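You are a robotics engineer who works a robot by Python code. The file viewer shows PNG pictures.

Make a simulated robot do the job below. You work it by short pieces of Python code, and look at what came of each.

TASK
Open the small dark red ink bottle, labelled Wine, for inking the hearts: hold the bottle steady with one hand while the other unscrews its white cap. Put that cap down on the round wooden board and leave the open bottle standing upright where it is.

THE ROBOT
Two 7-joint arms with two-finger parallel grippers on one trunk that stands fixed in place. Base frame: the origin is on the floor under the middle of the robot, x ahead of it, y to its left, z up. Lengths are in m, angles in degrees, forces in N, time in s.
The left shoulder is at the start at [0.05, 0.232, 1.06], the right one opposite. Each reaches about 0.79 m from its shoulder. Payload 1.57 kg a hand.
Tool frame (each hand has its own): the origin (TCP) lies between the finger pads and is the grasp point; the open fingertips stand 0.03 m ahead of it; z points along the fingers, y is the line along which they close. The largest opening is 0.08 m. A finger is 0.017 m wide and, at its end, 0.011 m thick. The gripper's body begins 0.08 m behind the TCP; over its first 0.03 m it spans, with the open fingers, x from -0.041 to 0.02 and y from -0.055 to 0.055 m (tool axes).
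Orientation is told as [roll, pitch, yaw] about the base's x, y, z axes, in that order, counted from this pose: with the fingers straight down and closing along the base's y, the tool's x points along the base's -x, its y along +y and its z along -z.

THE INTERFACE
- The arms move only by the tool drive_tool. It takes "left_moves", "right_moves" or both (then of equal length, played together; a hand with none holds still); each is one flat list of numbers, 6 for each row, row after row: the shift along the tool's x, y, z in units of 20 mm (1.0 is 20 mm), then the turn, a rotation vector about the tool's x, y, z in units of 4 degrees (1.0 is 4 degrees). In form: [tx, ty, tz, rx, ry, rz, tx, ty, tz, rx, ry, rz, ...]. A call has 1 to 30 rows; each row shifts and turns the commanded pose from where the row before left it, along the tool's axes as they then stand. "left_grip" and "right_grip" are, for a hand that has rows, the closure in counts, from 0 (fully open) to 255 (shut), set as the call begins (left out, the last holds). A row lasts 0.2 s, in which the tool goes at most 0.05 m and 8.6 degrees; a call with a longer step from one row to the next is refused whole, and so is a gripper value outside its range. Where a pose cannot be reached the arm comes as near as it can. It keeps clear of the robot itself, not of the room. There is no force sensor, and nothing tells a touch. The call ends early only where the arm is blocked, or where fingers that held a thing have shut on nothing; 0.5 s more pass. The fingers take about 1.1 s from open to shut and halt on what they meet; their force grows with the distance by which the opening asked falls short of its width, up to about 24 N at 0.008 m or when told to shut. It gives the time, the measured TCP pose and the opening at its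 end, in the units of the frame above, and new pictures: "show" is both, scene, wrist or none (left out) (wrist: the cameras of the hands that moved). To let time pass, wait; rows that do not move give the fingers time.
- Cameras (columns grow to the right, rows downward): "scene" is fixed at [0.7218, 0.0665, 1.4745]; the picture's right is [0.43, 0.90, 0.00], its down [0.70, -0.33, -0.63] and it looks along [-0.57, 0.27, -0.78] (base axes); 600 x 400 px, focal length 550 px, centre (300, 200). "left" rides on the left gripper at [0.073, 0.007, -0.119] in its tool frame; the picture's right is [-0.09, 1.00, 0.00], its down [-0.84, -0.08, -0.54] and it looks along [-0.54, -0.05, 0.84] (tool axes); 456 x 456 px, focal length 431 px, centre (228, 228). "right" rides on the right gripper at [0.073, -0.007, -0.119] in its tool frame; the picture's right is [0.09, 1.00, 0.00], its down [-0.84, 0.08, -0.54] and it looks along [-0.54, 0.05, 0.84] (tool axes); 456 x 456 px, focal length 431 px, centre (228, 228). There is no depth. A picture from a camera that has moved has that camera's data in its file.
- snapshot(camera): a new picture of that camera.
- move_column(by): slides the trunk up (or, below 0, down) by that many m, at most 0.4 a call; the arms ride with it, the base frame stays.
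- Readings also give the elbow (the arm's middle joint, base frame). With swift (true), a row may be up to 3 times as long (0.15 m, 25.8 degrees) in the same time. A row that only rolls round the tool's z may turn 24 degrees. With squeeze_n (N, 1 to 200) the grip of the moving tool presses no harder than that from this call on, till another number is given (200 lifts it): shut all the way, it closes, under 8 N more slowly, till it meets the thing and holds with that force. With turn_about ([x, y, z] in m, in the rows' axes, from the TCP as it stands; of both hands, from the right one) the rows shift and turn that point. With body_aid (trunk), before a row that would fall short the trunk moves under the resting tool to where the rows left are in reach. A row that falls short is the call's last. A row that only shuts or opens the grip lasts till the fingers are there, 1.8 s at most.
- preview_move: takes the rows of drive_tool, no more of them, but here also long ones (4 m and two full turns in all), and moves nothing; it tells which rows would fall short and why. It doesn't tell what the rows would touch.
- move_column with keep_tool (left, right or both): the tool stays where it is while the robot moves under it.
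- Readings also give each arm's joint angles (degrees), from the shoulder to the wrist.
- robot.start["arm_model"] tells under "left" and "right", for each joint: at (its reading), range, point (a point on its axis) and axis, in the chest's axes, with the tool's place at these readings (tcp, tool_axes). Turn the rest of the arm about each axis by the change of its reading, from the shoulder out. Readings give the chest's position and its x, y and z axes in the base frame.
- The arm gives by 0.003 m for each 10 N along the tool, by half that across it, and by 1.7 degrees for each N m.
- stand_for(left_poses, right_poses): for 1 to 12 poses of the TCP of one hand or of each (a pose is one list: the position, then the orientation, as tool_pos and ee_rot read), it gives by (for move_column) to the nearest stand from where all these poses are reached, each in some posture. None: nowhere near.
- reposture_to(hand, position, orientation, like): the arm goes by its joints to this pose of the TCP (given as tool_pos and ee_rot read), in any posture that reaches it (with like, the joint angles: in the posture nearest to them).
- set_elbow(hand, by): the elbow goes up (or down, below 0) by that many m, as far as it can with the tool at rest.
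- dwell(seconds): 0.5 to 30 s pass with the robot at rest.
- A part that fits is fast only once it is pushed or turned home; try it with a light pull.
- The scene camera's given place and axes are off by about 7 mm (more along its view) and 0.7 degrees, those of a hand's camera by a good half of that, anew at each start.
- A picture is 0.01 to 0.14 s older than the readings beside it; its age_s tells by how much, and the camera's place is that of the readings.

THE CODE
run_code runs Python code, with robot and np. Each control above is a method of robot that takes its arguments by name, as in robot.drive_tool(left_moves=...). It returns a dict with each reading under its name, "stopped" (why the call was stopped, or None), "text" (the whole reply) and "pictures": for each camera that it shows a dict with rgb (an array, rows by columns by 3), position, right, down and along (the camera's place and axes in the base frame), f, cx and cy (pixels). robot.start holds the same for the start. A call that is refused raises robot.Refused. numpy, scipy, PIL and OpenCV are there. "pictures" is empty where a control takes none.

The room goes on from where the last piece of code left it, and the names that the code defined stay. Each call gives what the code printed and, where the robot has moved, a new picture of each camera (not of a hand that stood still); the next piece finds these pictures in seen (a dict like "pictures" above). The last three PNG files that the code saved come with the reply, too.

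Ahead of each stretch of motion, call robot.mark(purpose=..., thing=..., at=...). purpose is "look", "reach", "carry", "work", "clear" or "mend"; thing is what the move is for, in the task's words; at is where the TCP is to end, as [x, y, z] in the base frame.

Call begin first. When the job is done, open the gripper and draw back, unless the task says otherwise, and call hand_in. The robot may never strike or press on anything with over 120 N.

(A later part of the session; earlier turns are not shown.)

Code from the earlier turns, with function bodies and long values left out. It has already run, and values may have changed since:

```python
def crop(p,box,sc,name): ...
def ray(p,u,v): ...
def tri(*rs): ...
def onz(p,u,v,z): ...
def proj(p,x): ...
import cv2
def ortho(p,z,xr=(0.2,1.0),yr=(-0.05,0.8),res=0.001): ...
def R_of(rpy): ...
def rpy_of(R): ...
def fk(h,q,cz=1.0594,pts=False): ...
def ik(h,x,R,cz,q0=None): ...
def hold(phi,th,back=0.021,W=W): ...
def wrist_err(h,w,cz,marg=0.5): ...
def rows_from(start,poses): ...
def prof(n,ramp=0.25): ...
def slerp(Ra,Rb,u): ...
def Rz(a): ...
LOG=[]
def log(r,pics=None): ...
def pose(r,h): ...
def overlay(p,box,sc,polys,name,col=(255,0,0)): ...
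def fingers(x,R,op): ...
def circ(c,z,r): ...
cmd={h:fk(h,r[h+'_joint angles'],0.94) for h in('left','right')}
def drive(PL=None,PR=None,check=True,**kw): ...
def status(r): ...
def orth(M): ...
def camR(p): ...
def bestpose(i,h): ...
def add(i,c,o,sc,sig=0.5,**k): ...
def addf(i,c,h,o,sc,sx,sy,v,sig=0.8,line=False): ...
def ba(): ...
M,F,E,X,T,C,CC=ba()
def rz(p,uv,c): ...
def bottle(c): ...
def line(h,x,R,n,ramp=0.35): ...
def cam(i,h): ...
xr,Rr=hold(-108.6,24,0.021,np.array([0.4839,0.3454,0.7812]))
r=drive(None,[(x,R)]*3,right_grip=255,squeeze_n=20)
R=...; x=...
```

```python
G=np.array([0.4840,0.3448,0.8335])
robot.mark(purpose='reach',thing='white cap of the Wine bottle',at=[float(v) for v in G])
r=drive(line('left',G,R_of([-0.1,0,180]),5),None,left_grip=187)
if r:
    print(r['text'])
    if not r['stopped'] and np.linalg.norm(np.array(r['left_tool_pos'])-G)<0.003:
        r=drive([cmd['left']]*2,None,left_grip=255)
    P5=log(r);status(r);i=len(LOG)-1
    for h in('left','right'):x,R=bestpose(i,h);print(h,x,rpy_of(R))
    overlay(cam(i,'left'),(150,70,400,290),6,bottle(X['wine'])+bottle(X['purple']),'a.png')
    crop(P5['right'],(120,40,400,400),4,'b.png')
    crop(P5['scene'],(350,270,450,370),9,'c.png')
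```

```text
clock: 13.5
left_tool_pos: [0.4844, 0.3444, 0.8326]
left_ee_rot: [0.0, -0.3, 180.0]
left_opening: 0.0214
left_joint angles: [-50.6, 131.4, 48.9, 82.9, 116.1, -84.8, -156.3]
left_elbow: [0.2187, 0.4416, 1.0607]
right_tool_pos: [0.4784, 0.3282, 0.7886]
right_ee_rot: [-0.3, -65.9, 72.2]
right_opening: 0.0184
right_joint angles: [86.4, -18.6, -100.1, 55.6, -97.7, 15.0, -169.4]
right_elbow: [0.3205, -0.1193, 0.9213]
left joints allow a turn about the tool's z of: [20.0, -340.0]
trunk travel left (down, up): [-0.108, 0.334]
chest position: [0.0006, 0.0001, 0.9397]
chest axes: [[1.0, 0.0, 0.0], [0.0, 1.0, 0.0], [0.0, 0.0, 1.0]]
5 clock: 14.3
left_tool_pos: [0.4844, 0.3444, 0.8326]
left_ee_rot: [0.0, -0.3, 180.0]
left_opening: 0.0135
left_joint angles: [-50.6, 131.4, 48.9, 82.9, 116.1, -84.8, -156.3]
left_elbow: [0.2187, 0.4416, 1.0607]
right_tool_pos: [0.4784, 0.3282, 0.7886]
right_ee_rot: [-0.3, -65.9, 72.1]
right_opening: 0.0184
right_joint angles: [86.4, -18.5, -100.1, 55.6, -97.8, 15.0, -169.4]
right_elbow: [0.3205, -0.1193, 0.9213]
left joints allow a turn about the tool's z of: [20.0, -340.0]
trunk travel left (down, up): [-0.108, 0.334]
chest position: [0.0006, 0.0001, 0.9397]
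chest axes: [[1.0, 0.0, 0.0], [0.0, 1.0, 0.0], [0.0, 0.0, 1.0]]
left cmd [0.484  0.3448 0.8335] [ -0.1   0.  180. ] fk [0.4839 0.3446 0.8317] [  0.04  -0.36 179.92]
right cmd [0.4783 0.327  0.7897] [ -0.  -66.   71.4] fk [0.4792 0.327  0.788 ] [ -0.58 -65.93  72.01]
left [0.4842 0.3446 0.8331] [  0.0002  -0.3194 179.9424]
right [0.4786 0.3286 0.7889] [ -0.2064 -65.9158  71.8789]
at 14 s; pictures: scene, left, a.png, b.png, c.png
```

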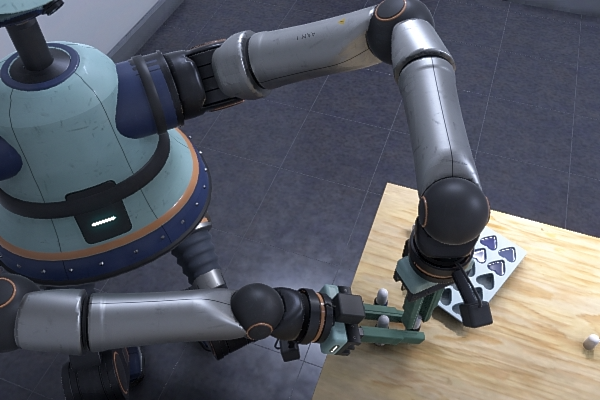

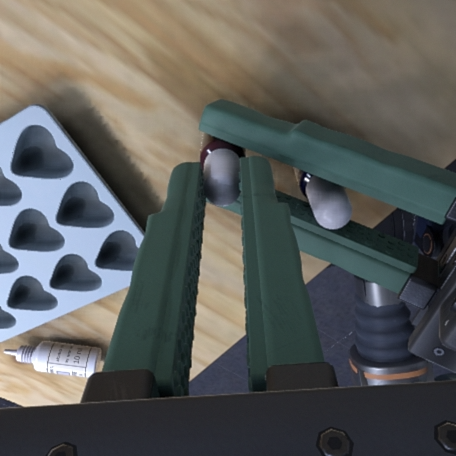

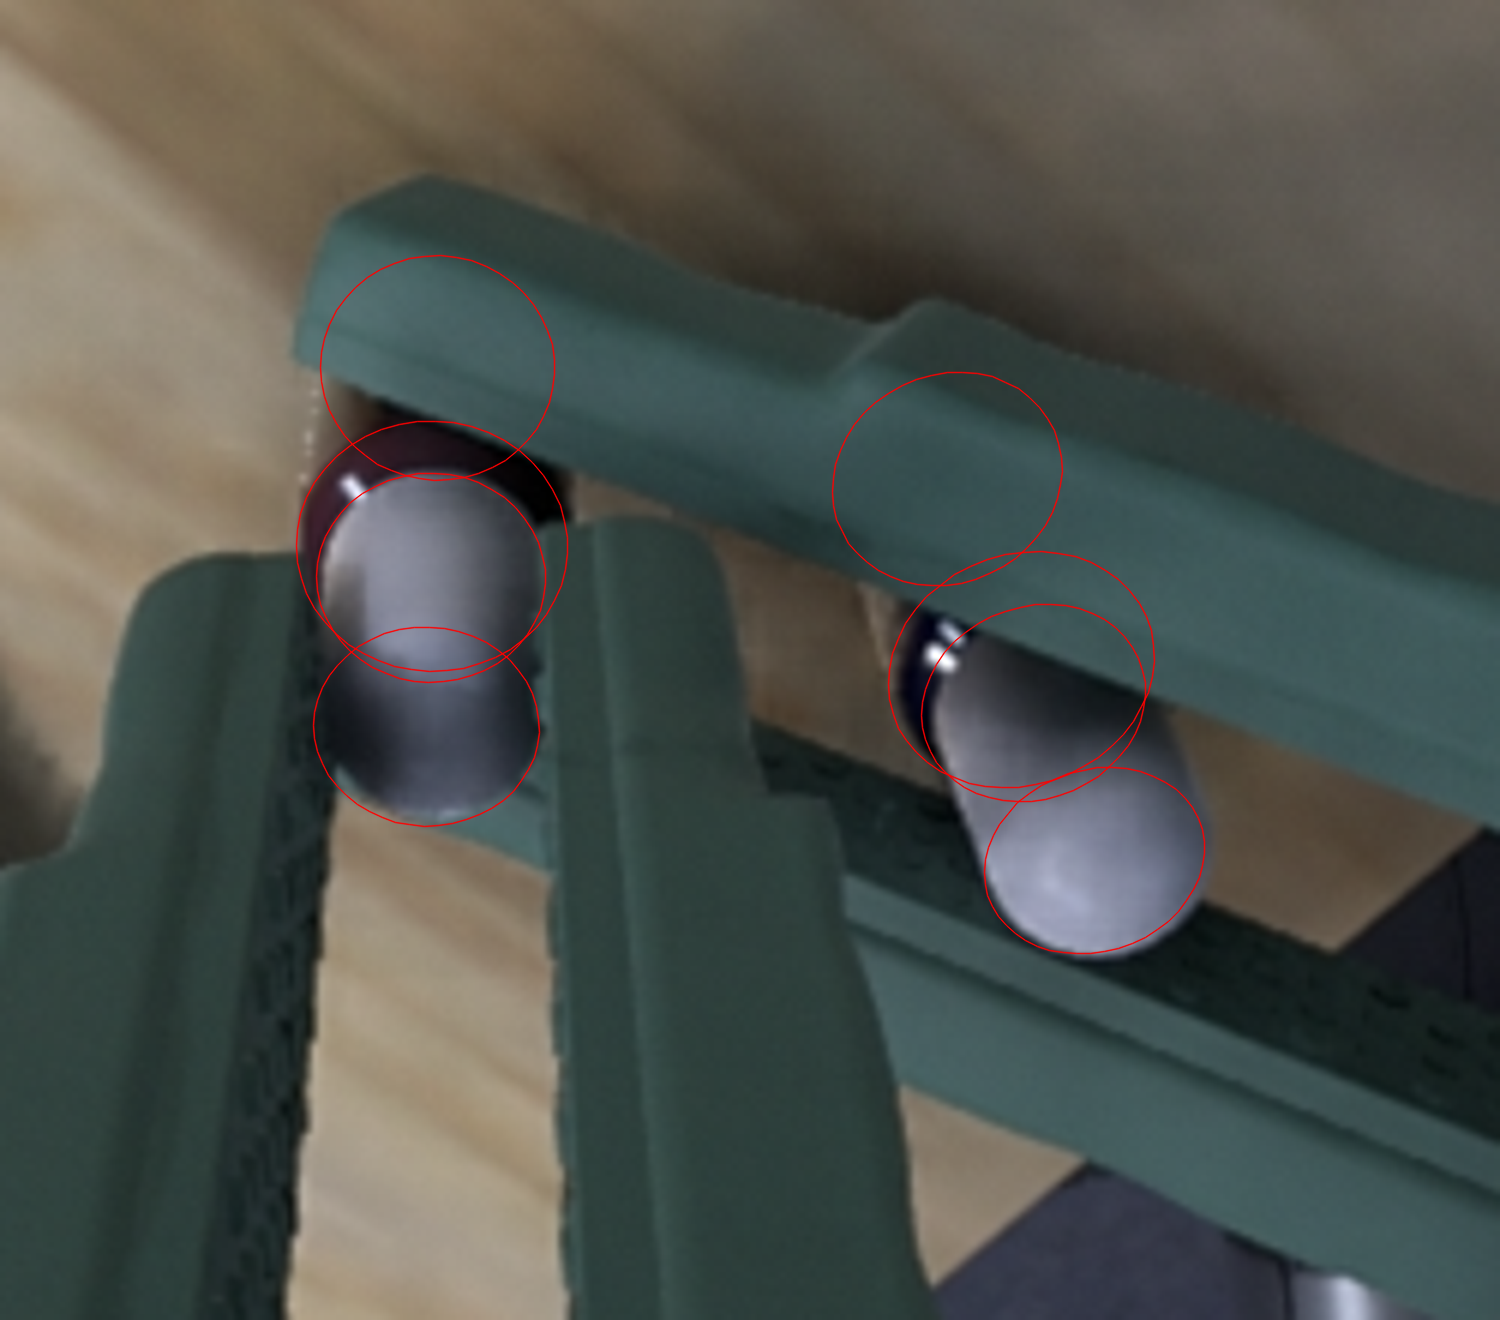

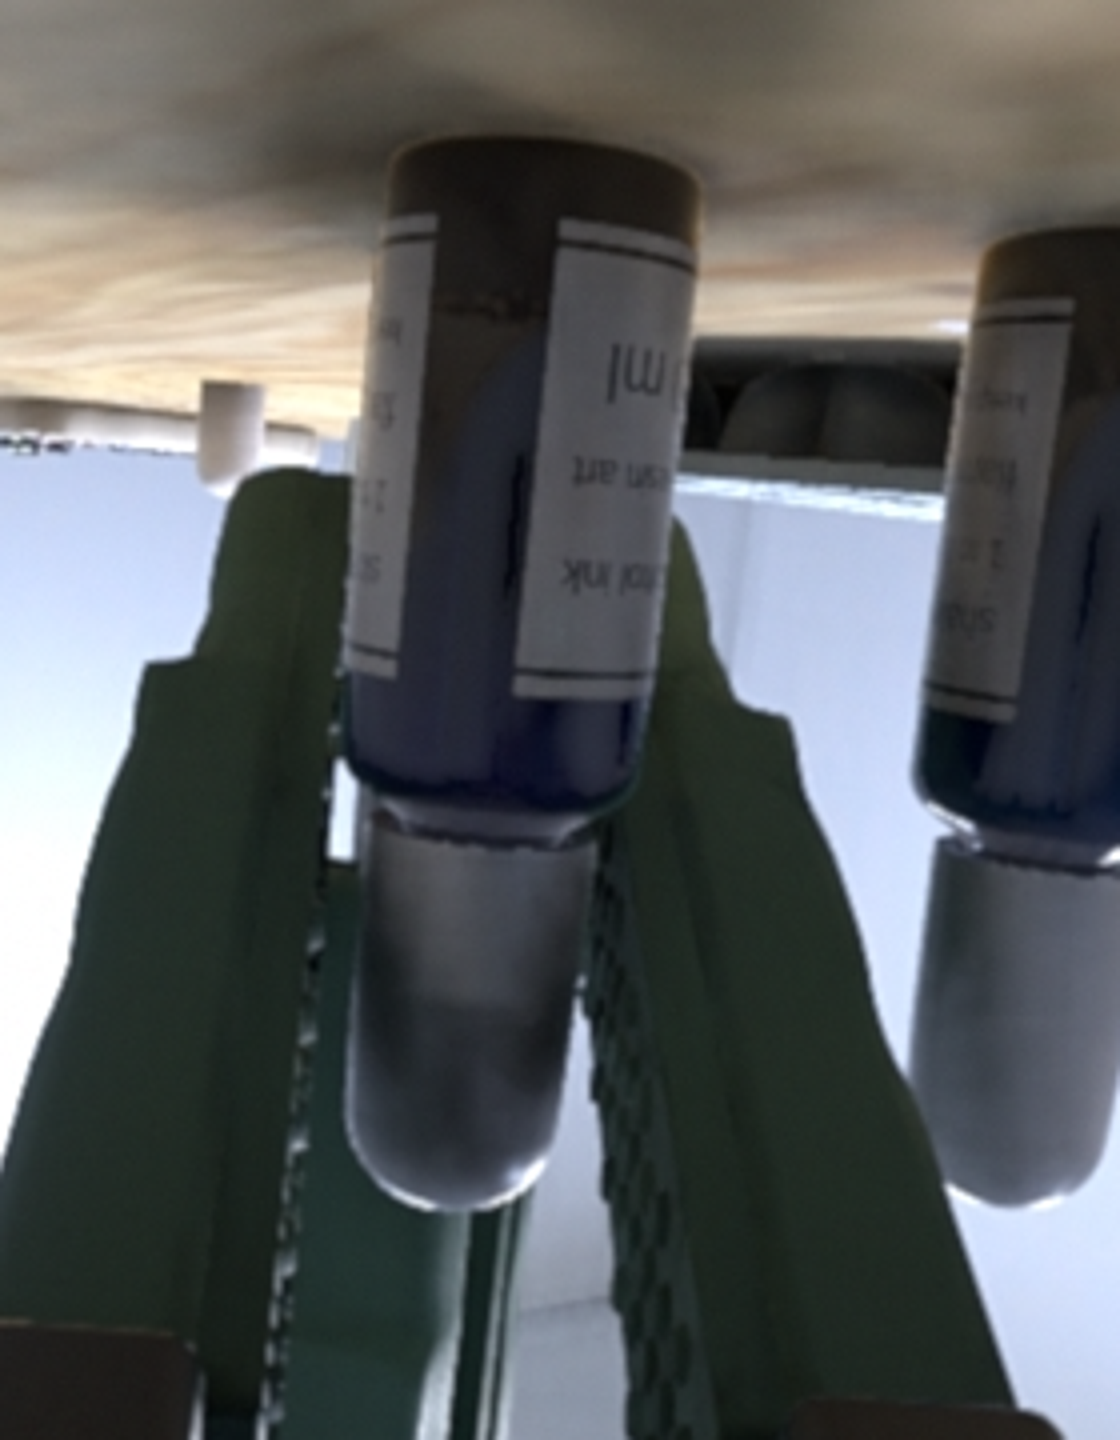

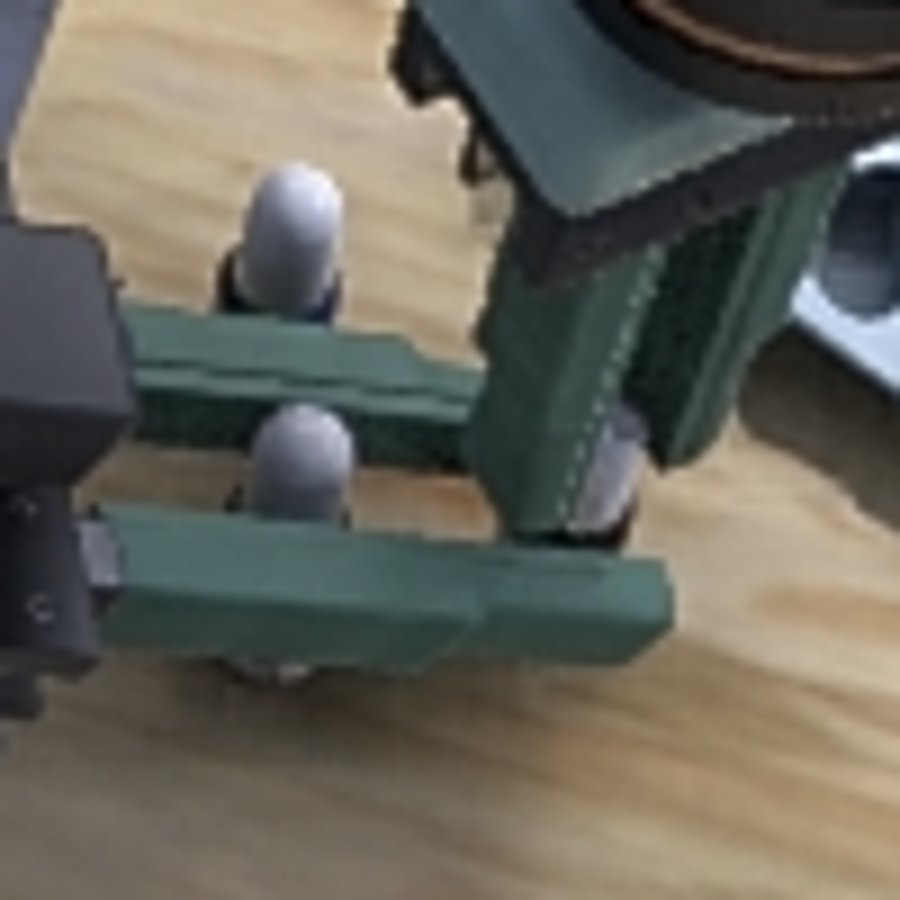

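```python
x,R=bestpose(5,'left');print('cap in tool',R.T@(onz(cam(5,'left'),150+431/6,70+720/6,0.811)-x))
robot.mark(purpose='work',thing='white cap of the Wine bottle',at=[float(v) for v in G+[0,0,0.002]])
x0,Rg=cmd['left']
PL=[(x0-Rg[:,2]*0.002*u,Rg@Rz(-320*u)) for u in prof(22,0.2)]
try:
    r=drive(PL,None)
except robot.Refused as e:
    print('refused',e);r=None
def look(r):
    P=log(r);status(r);i=len(LOG)-1
    for h in('left','right'):x,R=bestpose(i,h);print(h,x,rpy_of(R))
    crop(P['left'],(110,70,340,290),6,'a.png')
    crop(P['right'],(120,40,400,400),4,'b.png')
    crop(P['scene'],(350,270,450,370),9,'c.png');return P
if r: P6=look(r)
```

```text
cap in tool [-0.0003 -0.0003  0.0221]
6 clock: 19.0
left_tool_pos: [0.4829, 0.3449, 0.8351]
left_ee_rot: [0.1, 0.0, 139.9]
left_opening: 0.0135
left_joint angles: [-40.4, 140.1, 29.0, 82.9, 129.9, -75.4, 157.3]
left_elbow: [0.2161, 0.4153, 1.1077]
right_tool_pos: [0.4783, 0.3283, 0.7886]
right_ee_rot: [-0.3, -65.9, 72.1]
right_opening: 0.0184
right_joint angles: [86.5, -18.5, -100.0, 55.7, -97.7, 15.1, -169.4]
right_elbow: [0.321, -0.1199, 0.917]
left joints allow a turn about the tool's z of: [340.0, -20.0]
trunk travel left (down, up): [-0.108, 0.334]
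chest position: [0.0004, -0.0006, 0.9391]
chest axes: [[1.0, 0.0, 0.0], [0.0, 1.0, 0.0], [0.0, 0.0, 1.0]]
left cmd [0.484  0.3448 0.8355] [ -0.08  -0.06 140.  ] fk [0.4839 0.3449 0.8343] [  0.05  -0.19 139.86]
right cmd [0.4783 0.327  0.7897] [ -0.  -66.   71.4] fk [0.4786 0.3274 0.7885] [ -0.4  -65.93  71.91]
left [0.4835 0.3452 0.8353] [  0.0825  -0.0391 139.8787]
right [0.4786 0.3287 0.7889] [ -0.1972 -65.9031  71.8689]
at 19 s; pictures: scene, left, a.png, b.png, c.png
```

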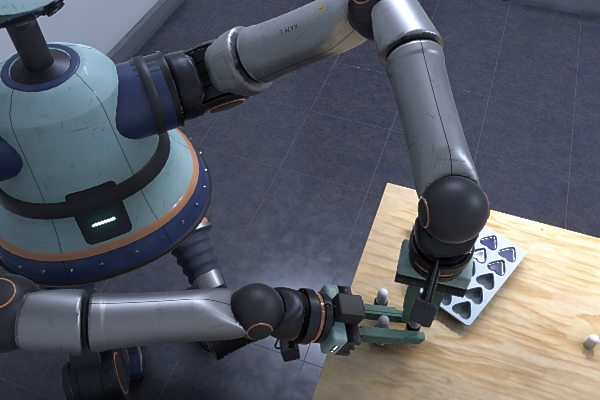

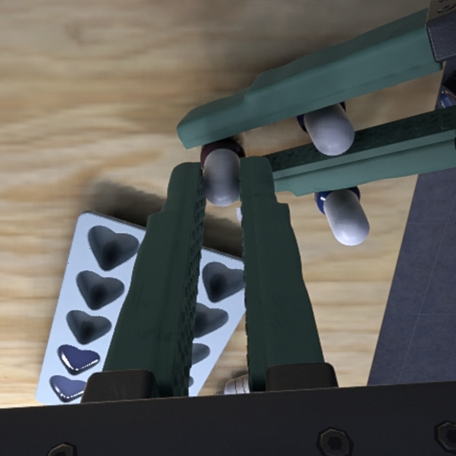

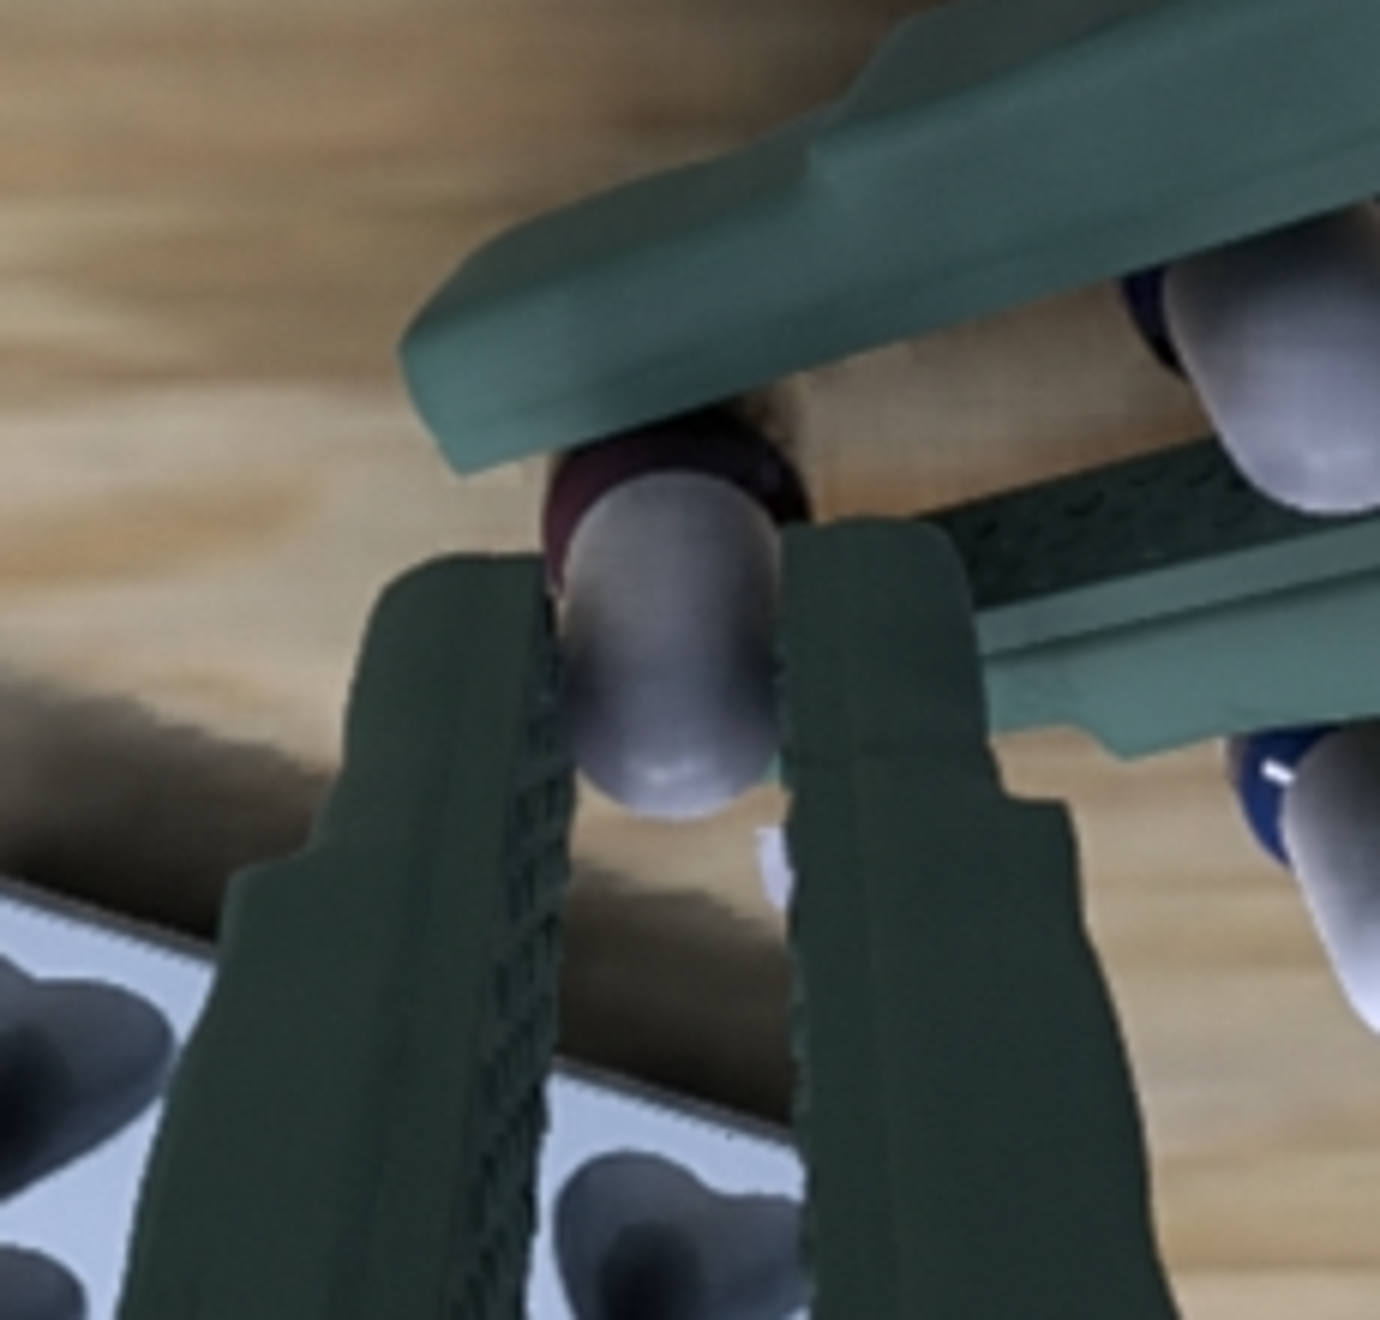

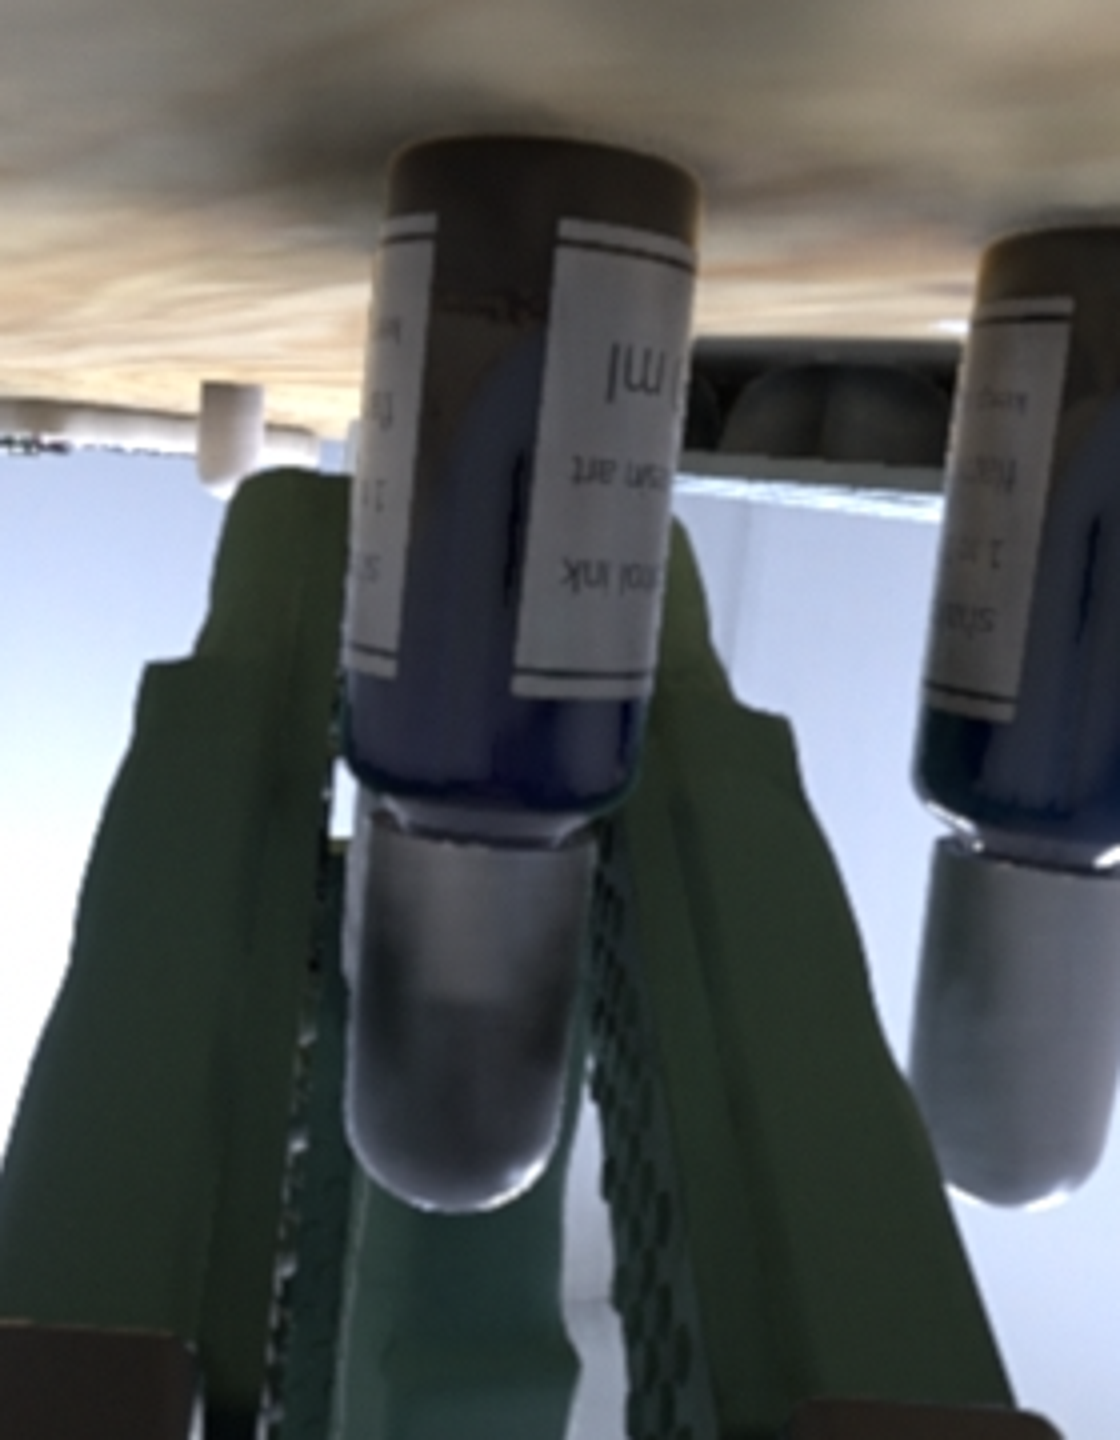

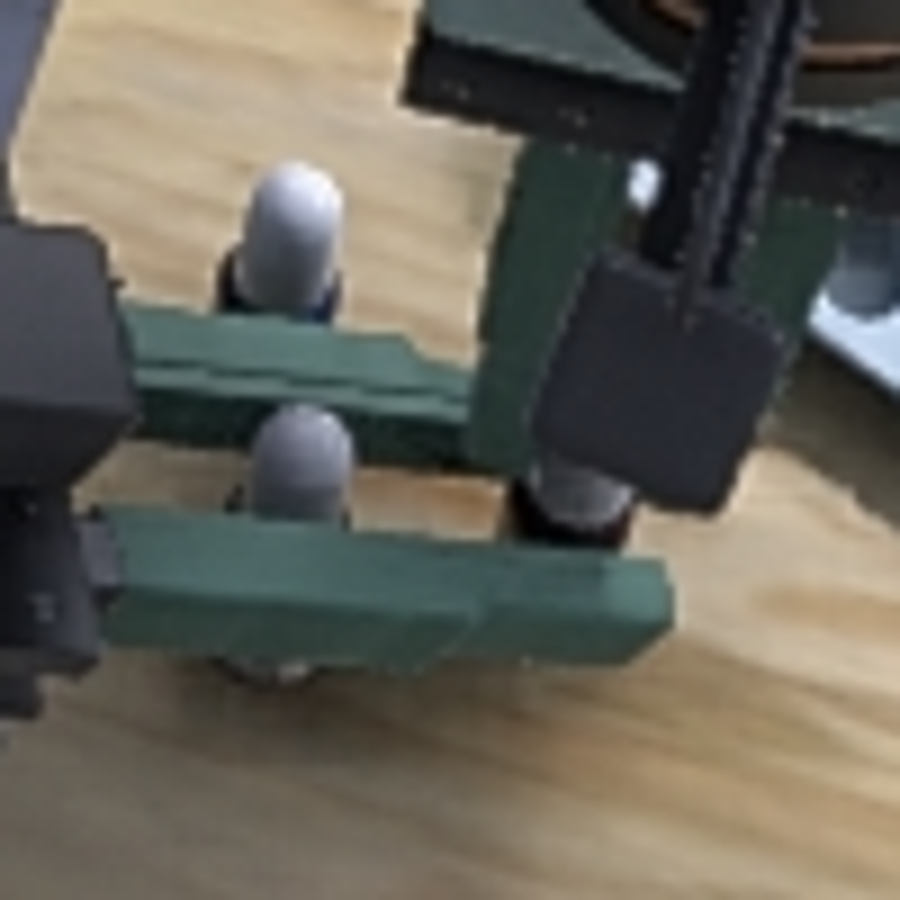

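```python
x0,R1=cmd['left']
robot.mark(purpose='work',thing='white cap of the Wine bottle',at=[float(v) for v in x0+[0,0,0.003]])
r=drive([(x0+np.array([0,0,0.003*u]),R1@Rz(-10*u)) for u in prof(3)],None)
def shift(a,b,box):
    g=lambda p:cv2.cvtColor(np.asarray(p['rgb']).astype(np.uint8),cv2.COLOR_RGB2GRAY)[box[1]:box[3],box[0]:box[2]].astype(np.float32)
    w=np.eye(2,3,dtype=np.float32);cc,w=cv2.findTransformECC(g(a),g(b),w,cv2.MOTION_TRANSLATION);return w[:,2],cc
if r:
    P7=look(r)
    print('right view shift',shift(P6['right'],P7['right'],(200,60,450,160)),'cap shift',shift(P6['left'],P7['left'],(205,185,240,215)))
```

```text
7 clock: 20.0
left_tool_pos: [0.4847, 0.3458, 0.8371]
left_ee_rot: [0.0, -0.4, 149.7]
left_opening: 0.0135
left_joint angles: [-39.7, 141.3, 27.4, 82.5, 131.5, -74.9, 166.2]
left_elbow: [0.2144, 0.4107, 1.1096]
right_tool_pos: [0.4794, 0.3272, 0.7911]
right_ee_rot: [-0.2, -66.1, 71.8]
right_opening: 0.0184
right_joint angles: [86.6, -18.5, -99.9, 55.8, -97.7, 15.0, -169.3]
right_elbow: [0.3232, -0.1194, 0.9204]
left joints allow a turn about the tool's z of: [350.0, -10.0]
trunk travel left (down, up): [-0.108, 0.334]
chest position: [0.0004, -0.0006, 0.9391]
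chest axes: [[1.0, 0.0, 0.0], [0.0, 1.0, 0.0], [0.0, 0.0, 1.0]]
left cmd [0.484  0.3448 0.8385] [ -0.09  -0.05 150.  ] fk [0.4847 0.3448 0.8365] [ -0.05  -0.25 149.64]
right cmd [0.4783 0.327  0.7897] [ -0.  -66.   71.4] fk [0.478  0.328  0.7902] [ -0.21 -66.14  71.8 ]
left [0.4849 0.3455 0.8372] [  0.0001  -0.3239 149.7531]
right [0.4792 0.3278 0.7903] [ -0.1002 -66.1238  71.6456]
right view shift (array([ 1.4892, -5.2447], dtype=float32), 0.9852206396804748) cap shift (array([0.0745, 1.315 ], dtype=float32), 0.9373227346238948)
at 20 s; pictures: scene, left, a.png, b.png, c.png
```

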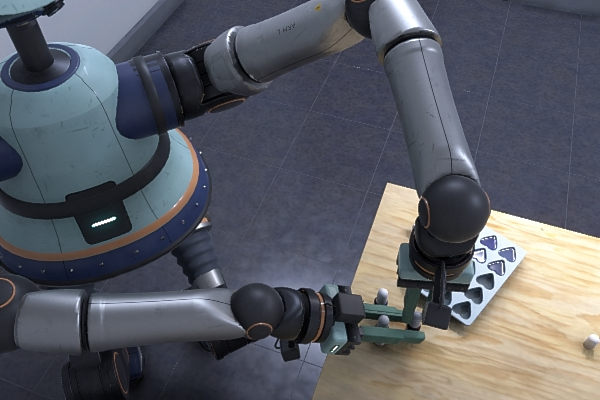

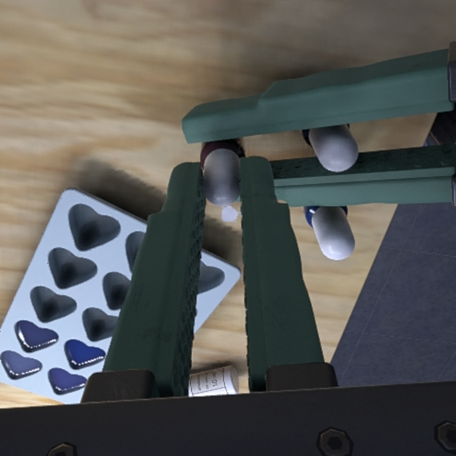

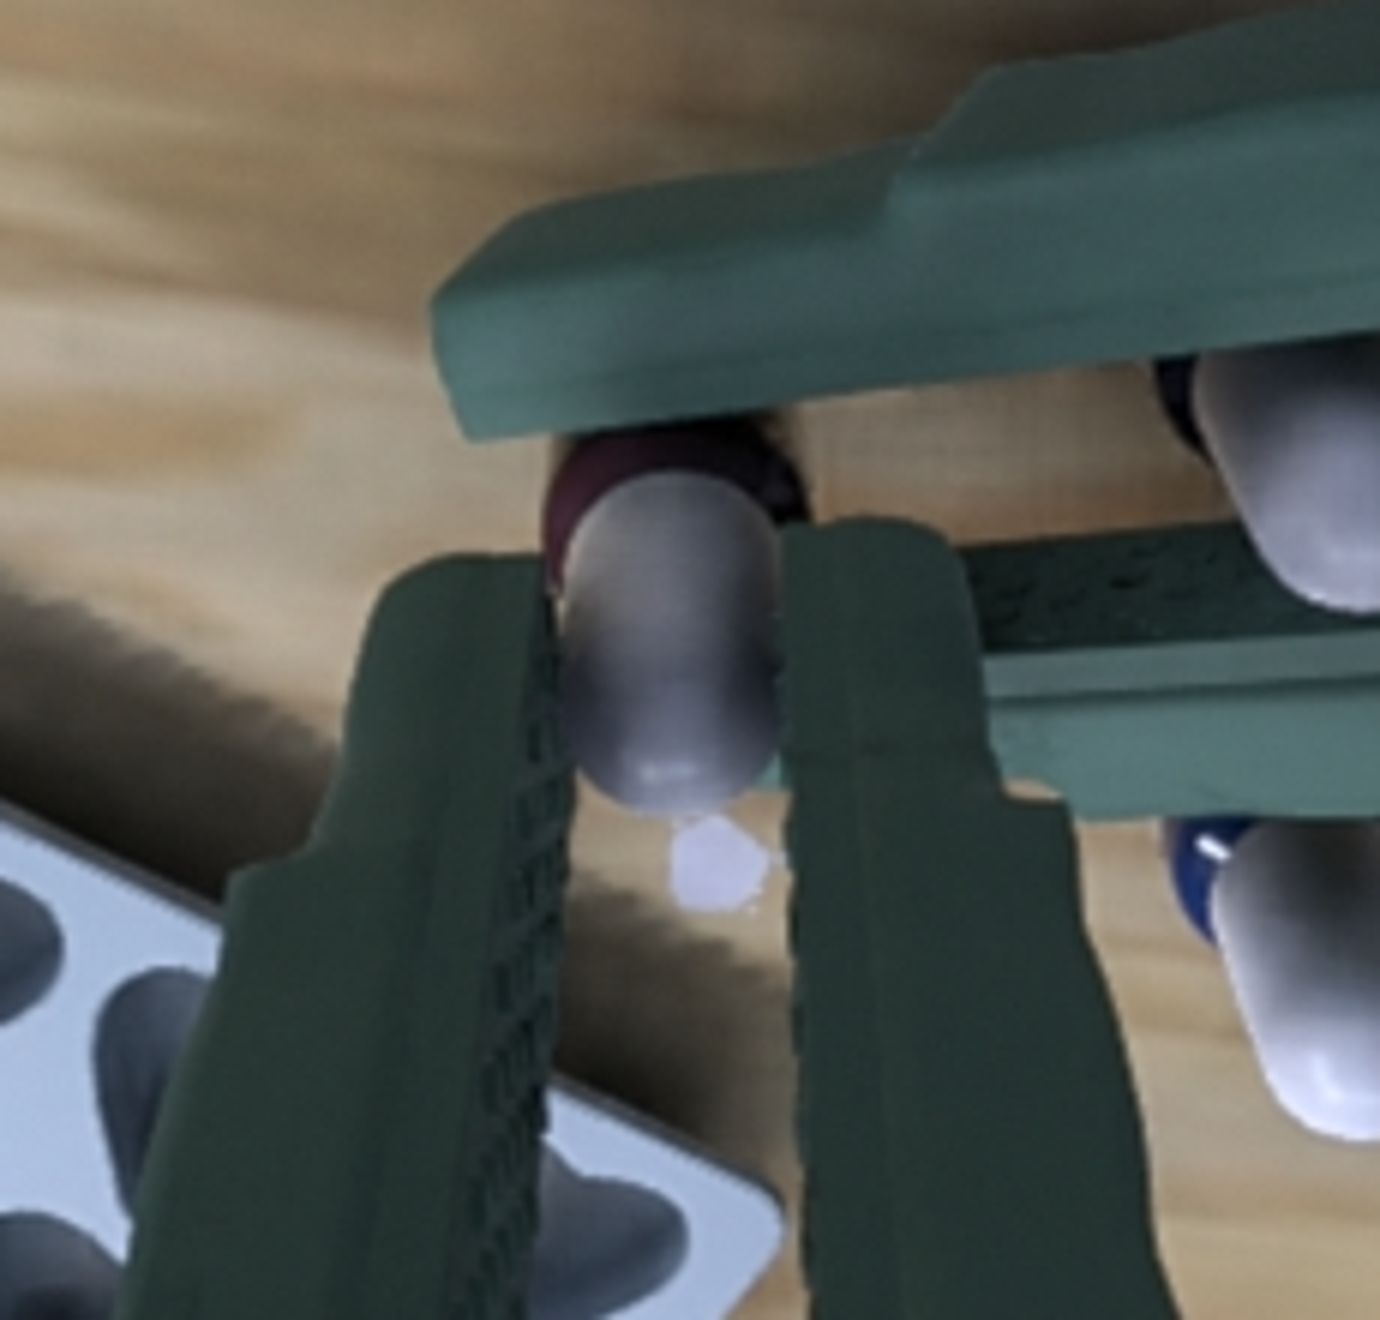

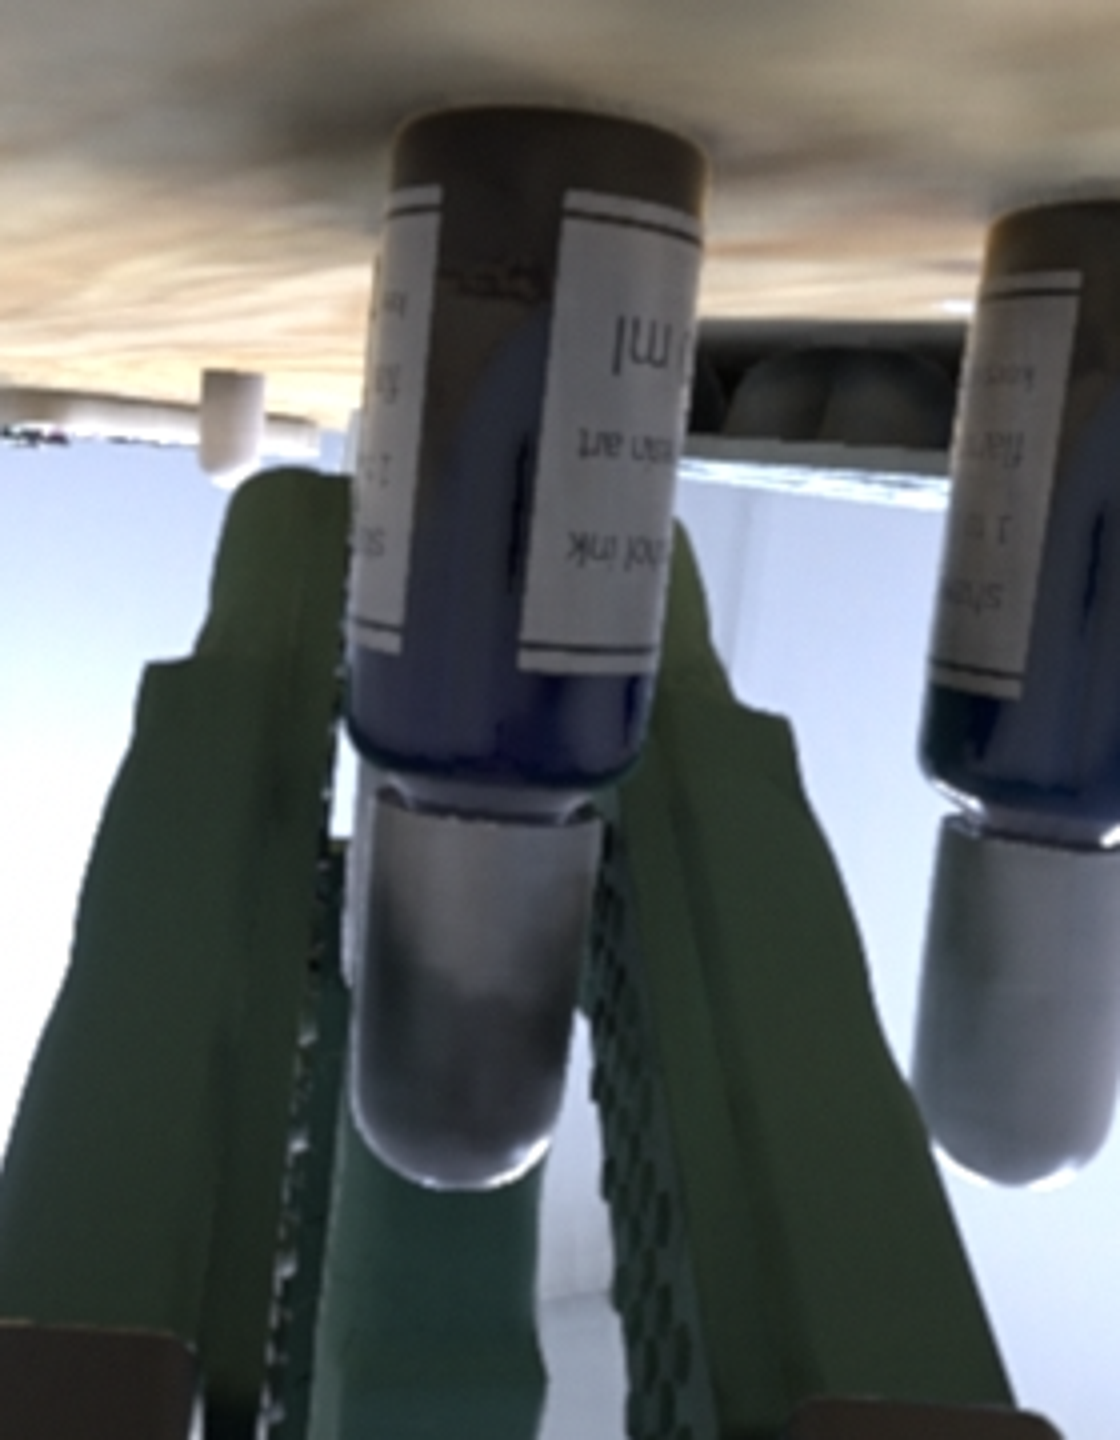

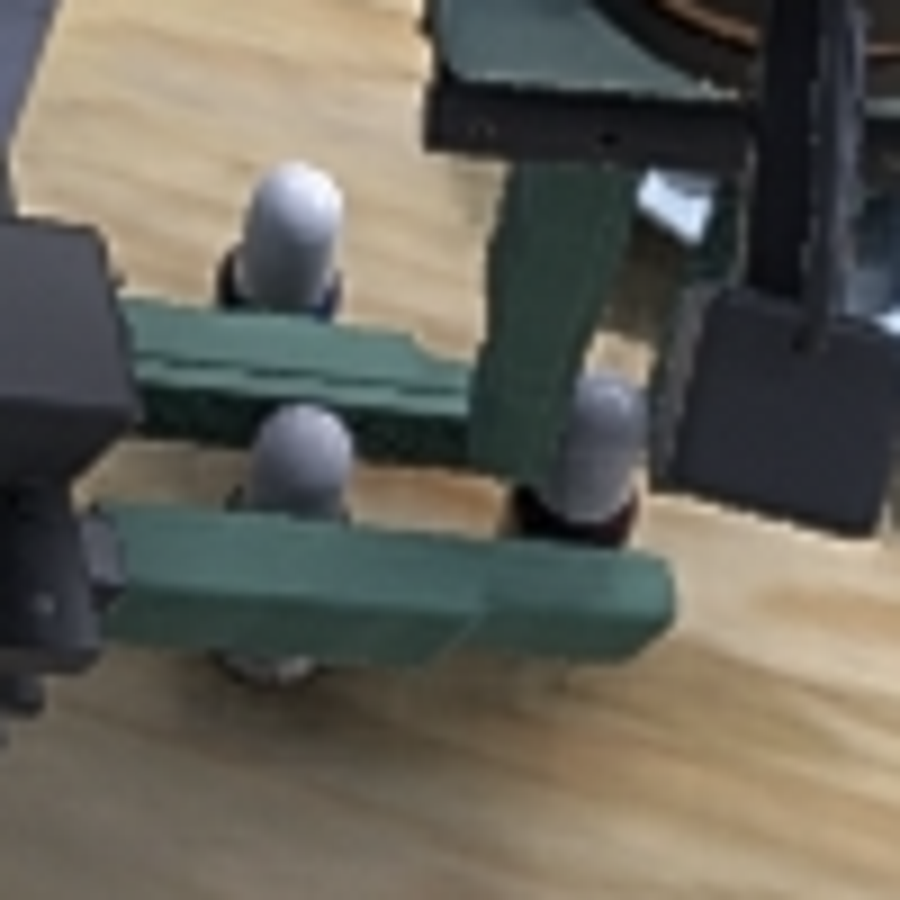

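```python
def rewind(z,ang=330):
    x0,R1=cmd['left'];x1=np.array([G[0],G[1],z])
    robot.mark(purpose='work',thing='white cap of the Wine bottle',at=[float(v) for v in x1])
    PL=[(x0+(x1-x0)*u,R1) for u in (0.5,0.9,1)]+[(x1,R1@Rz(ang*u)) for u in prof(18,0.2)]
    r=drive(PL,None,left_grip=187)
    print(r['text'])
    if not r['stopped'] and np.linalg.norm(np.array(r['left_tool_pos'])-x1)<0.003:
        r=drive([cmd['left']],None,left_grip=255)
    return r
r=rewind(0.8352)
P8=look(r)
print('right view shift',shift(P6['right'],P8['right'],(200,60,450,160)))
```

```text
clock: 24.6
left_tool_pos: [0.4852, 0.345, 0.8338]
left_ee_rot: [-0.2, -0.1, 179.7]
left_opening: 0.0216
left_joint angles: [-54.4, 129.5, 55.9, 82.8, 112.0, -88.1, -155.0]
left_elbow: [0.2213, 0.4486, 1.0454]
right_tool_pos: [0.4779, 0.3269, 0.7893]
right_ee_rot: [-0.4, -66.0, 71.8]
right_opening: 0.0184
right_joint angles: [86.5, -18.5, -100.0, 55.7, -97.7, 15.1, -169.4]
right_elbow: [0.3232, -0.1194, 0.9204]
left joints allow a turn about the tool's z of: [20.0, -340.0]
trunk travel left (down, up): [-0.108, 0.334]
chest position: [-0.0004, -0.0003, 0.9398]
chest axes: [[1.0, 0.0, 0.0], [0.0, 1.0, 0.0], [0.0, 0.0, 1.0]]
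8 clock: 25.1
left_tool_pos: [0.4851, 0.3448, 0.8338]
left_ee_rot: [-0.2, -0.1, 179.6]
left_opening: 0.0132
left_joint angles: [-54.4, 129.5, 55.9, 82.8, 112.1, -88.1, -155.1]
left_elbow: [0.2213, 0.4486, 1.0454]
right_tool_pos: [0.4778, 0.327, 0.7893]
right_ee_rot: [-0.4, -66.0, 71.9]
right_opening: 0.0184
right_joint angles: [86.5, -18.6, -100.0, 55.6, -97.7, 15.1, -169.5]
right_elbow: [0.3232, -0.1194, 0.9204]
left joints allow a turn about the tool's z of: [20.0, -340.0]
trunk travel left (down, up): [-0.108, 0.334]
chest position: [-0.0004, -0.0003, 0.9398]
chest axes: [[1.0, 0.0, 0.0], [0.0, 1.0, 0.0], [0.0, 0.0, 1.0]]
left cmd [0.484  0.3448 0.8352] [  -0.1    0.  -180. ] fk [0.4846 0.3449 0.8343] [ -0.2   -0.14 179.68]
right cmd [0.4783 0.327  0.7897] [ -0.  -66.   71.4] fk [0.4784 0.3279 0.7893] [ -0.66 -65.94  72.19]
left [0.4844 0.3452 0.8346] [ -0.1827  -0.0695 179.6306]
right [0.4784 0.328  0.789 ] [ -0.3359 -65.9036  71.8417]
right view shift (array([ 0.2451, -0.0454], dtype=float32), 0.9900720931131273)
at 25 s; pictures: scene, left, a.png, b.png, c.png
```

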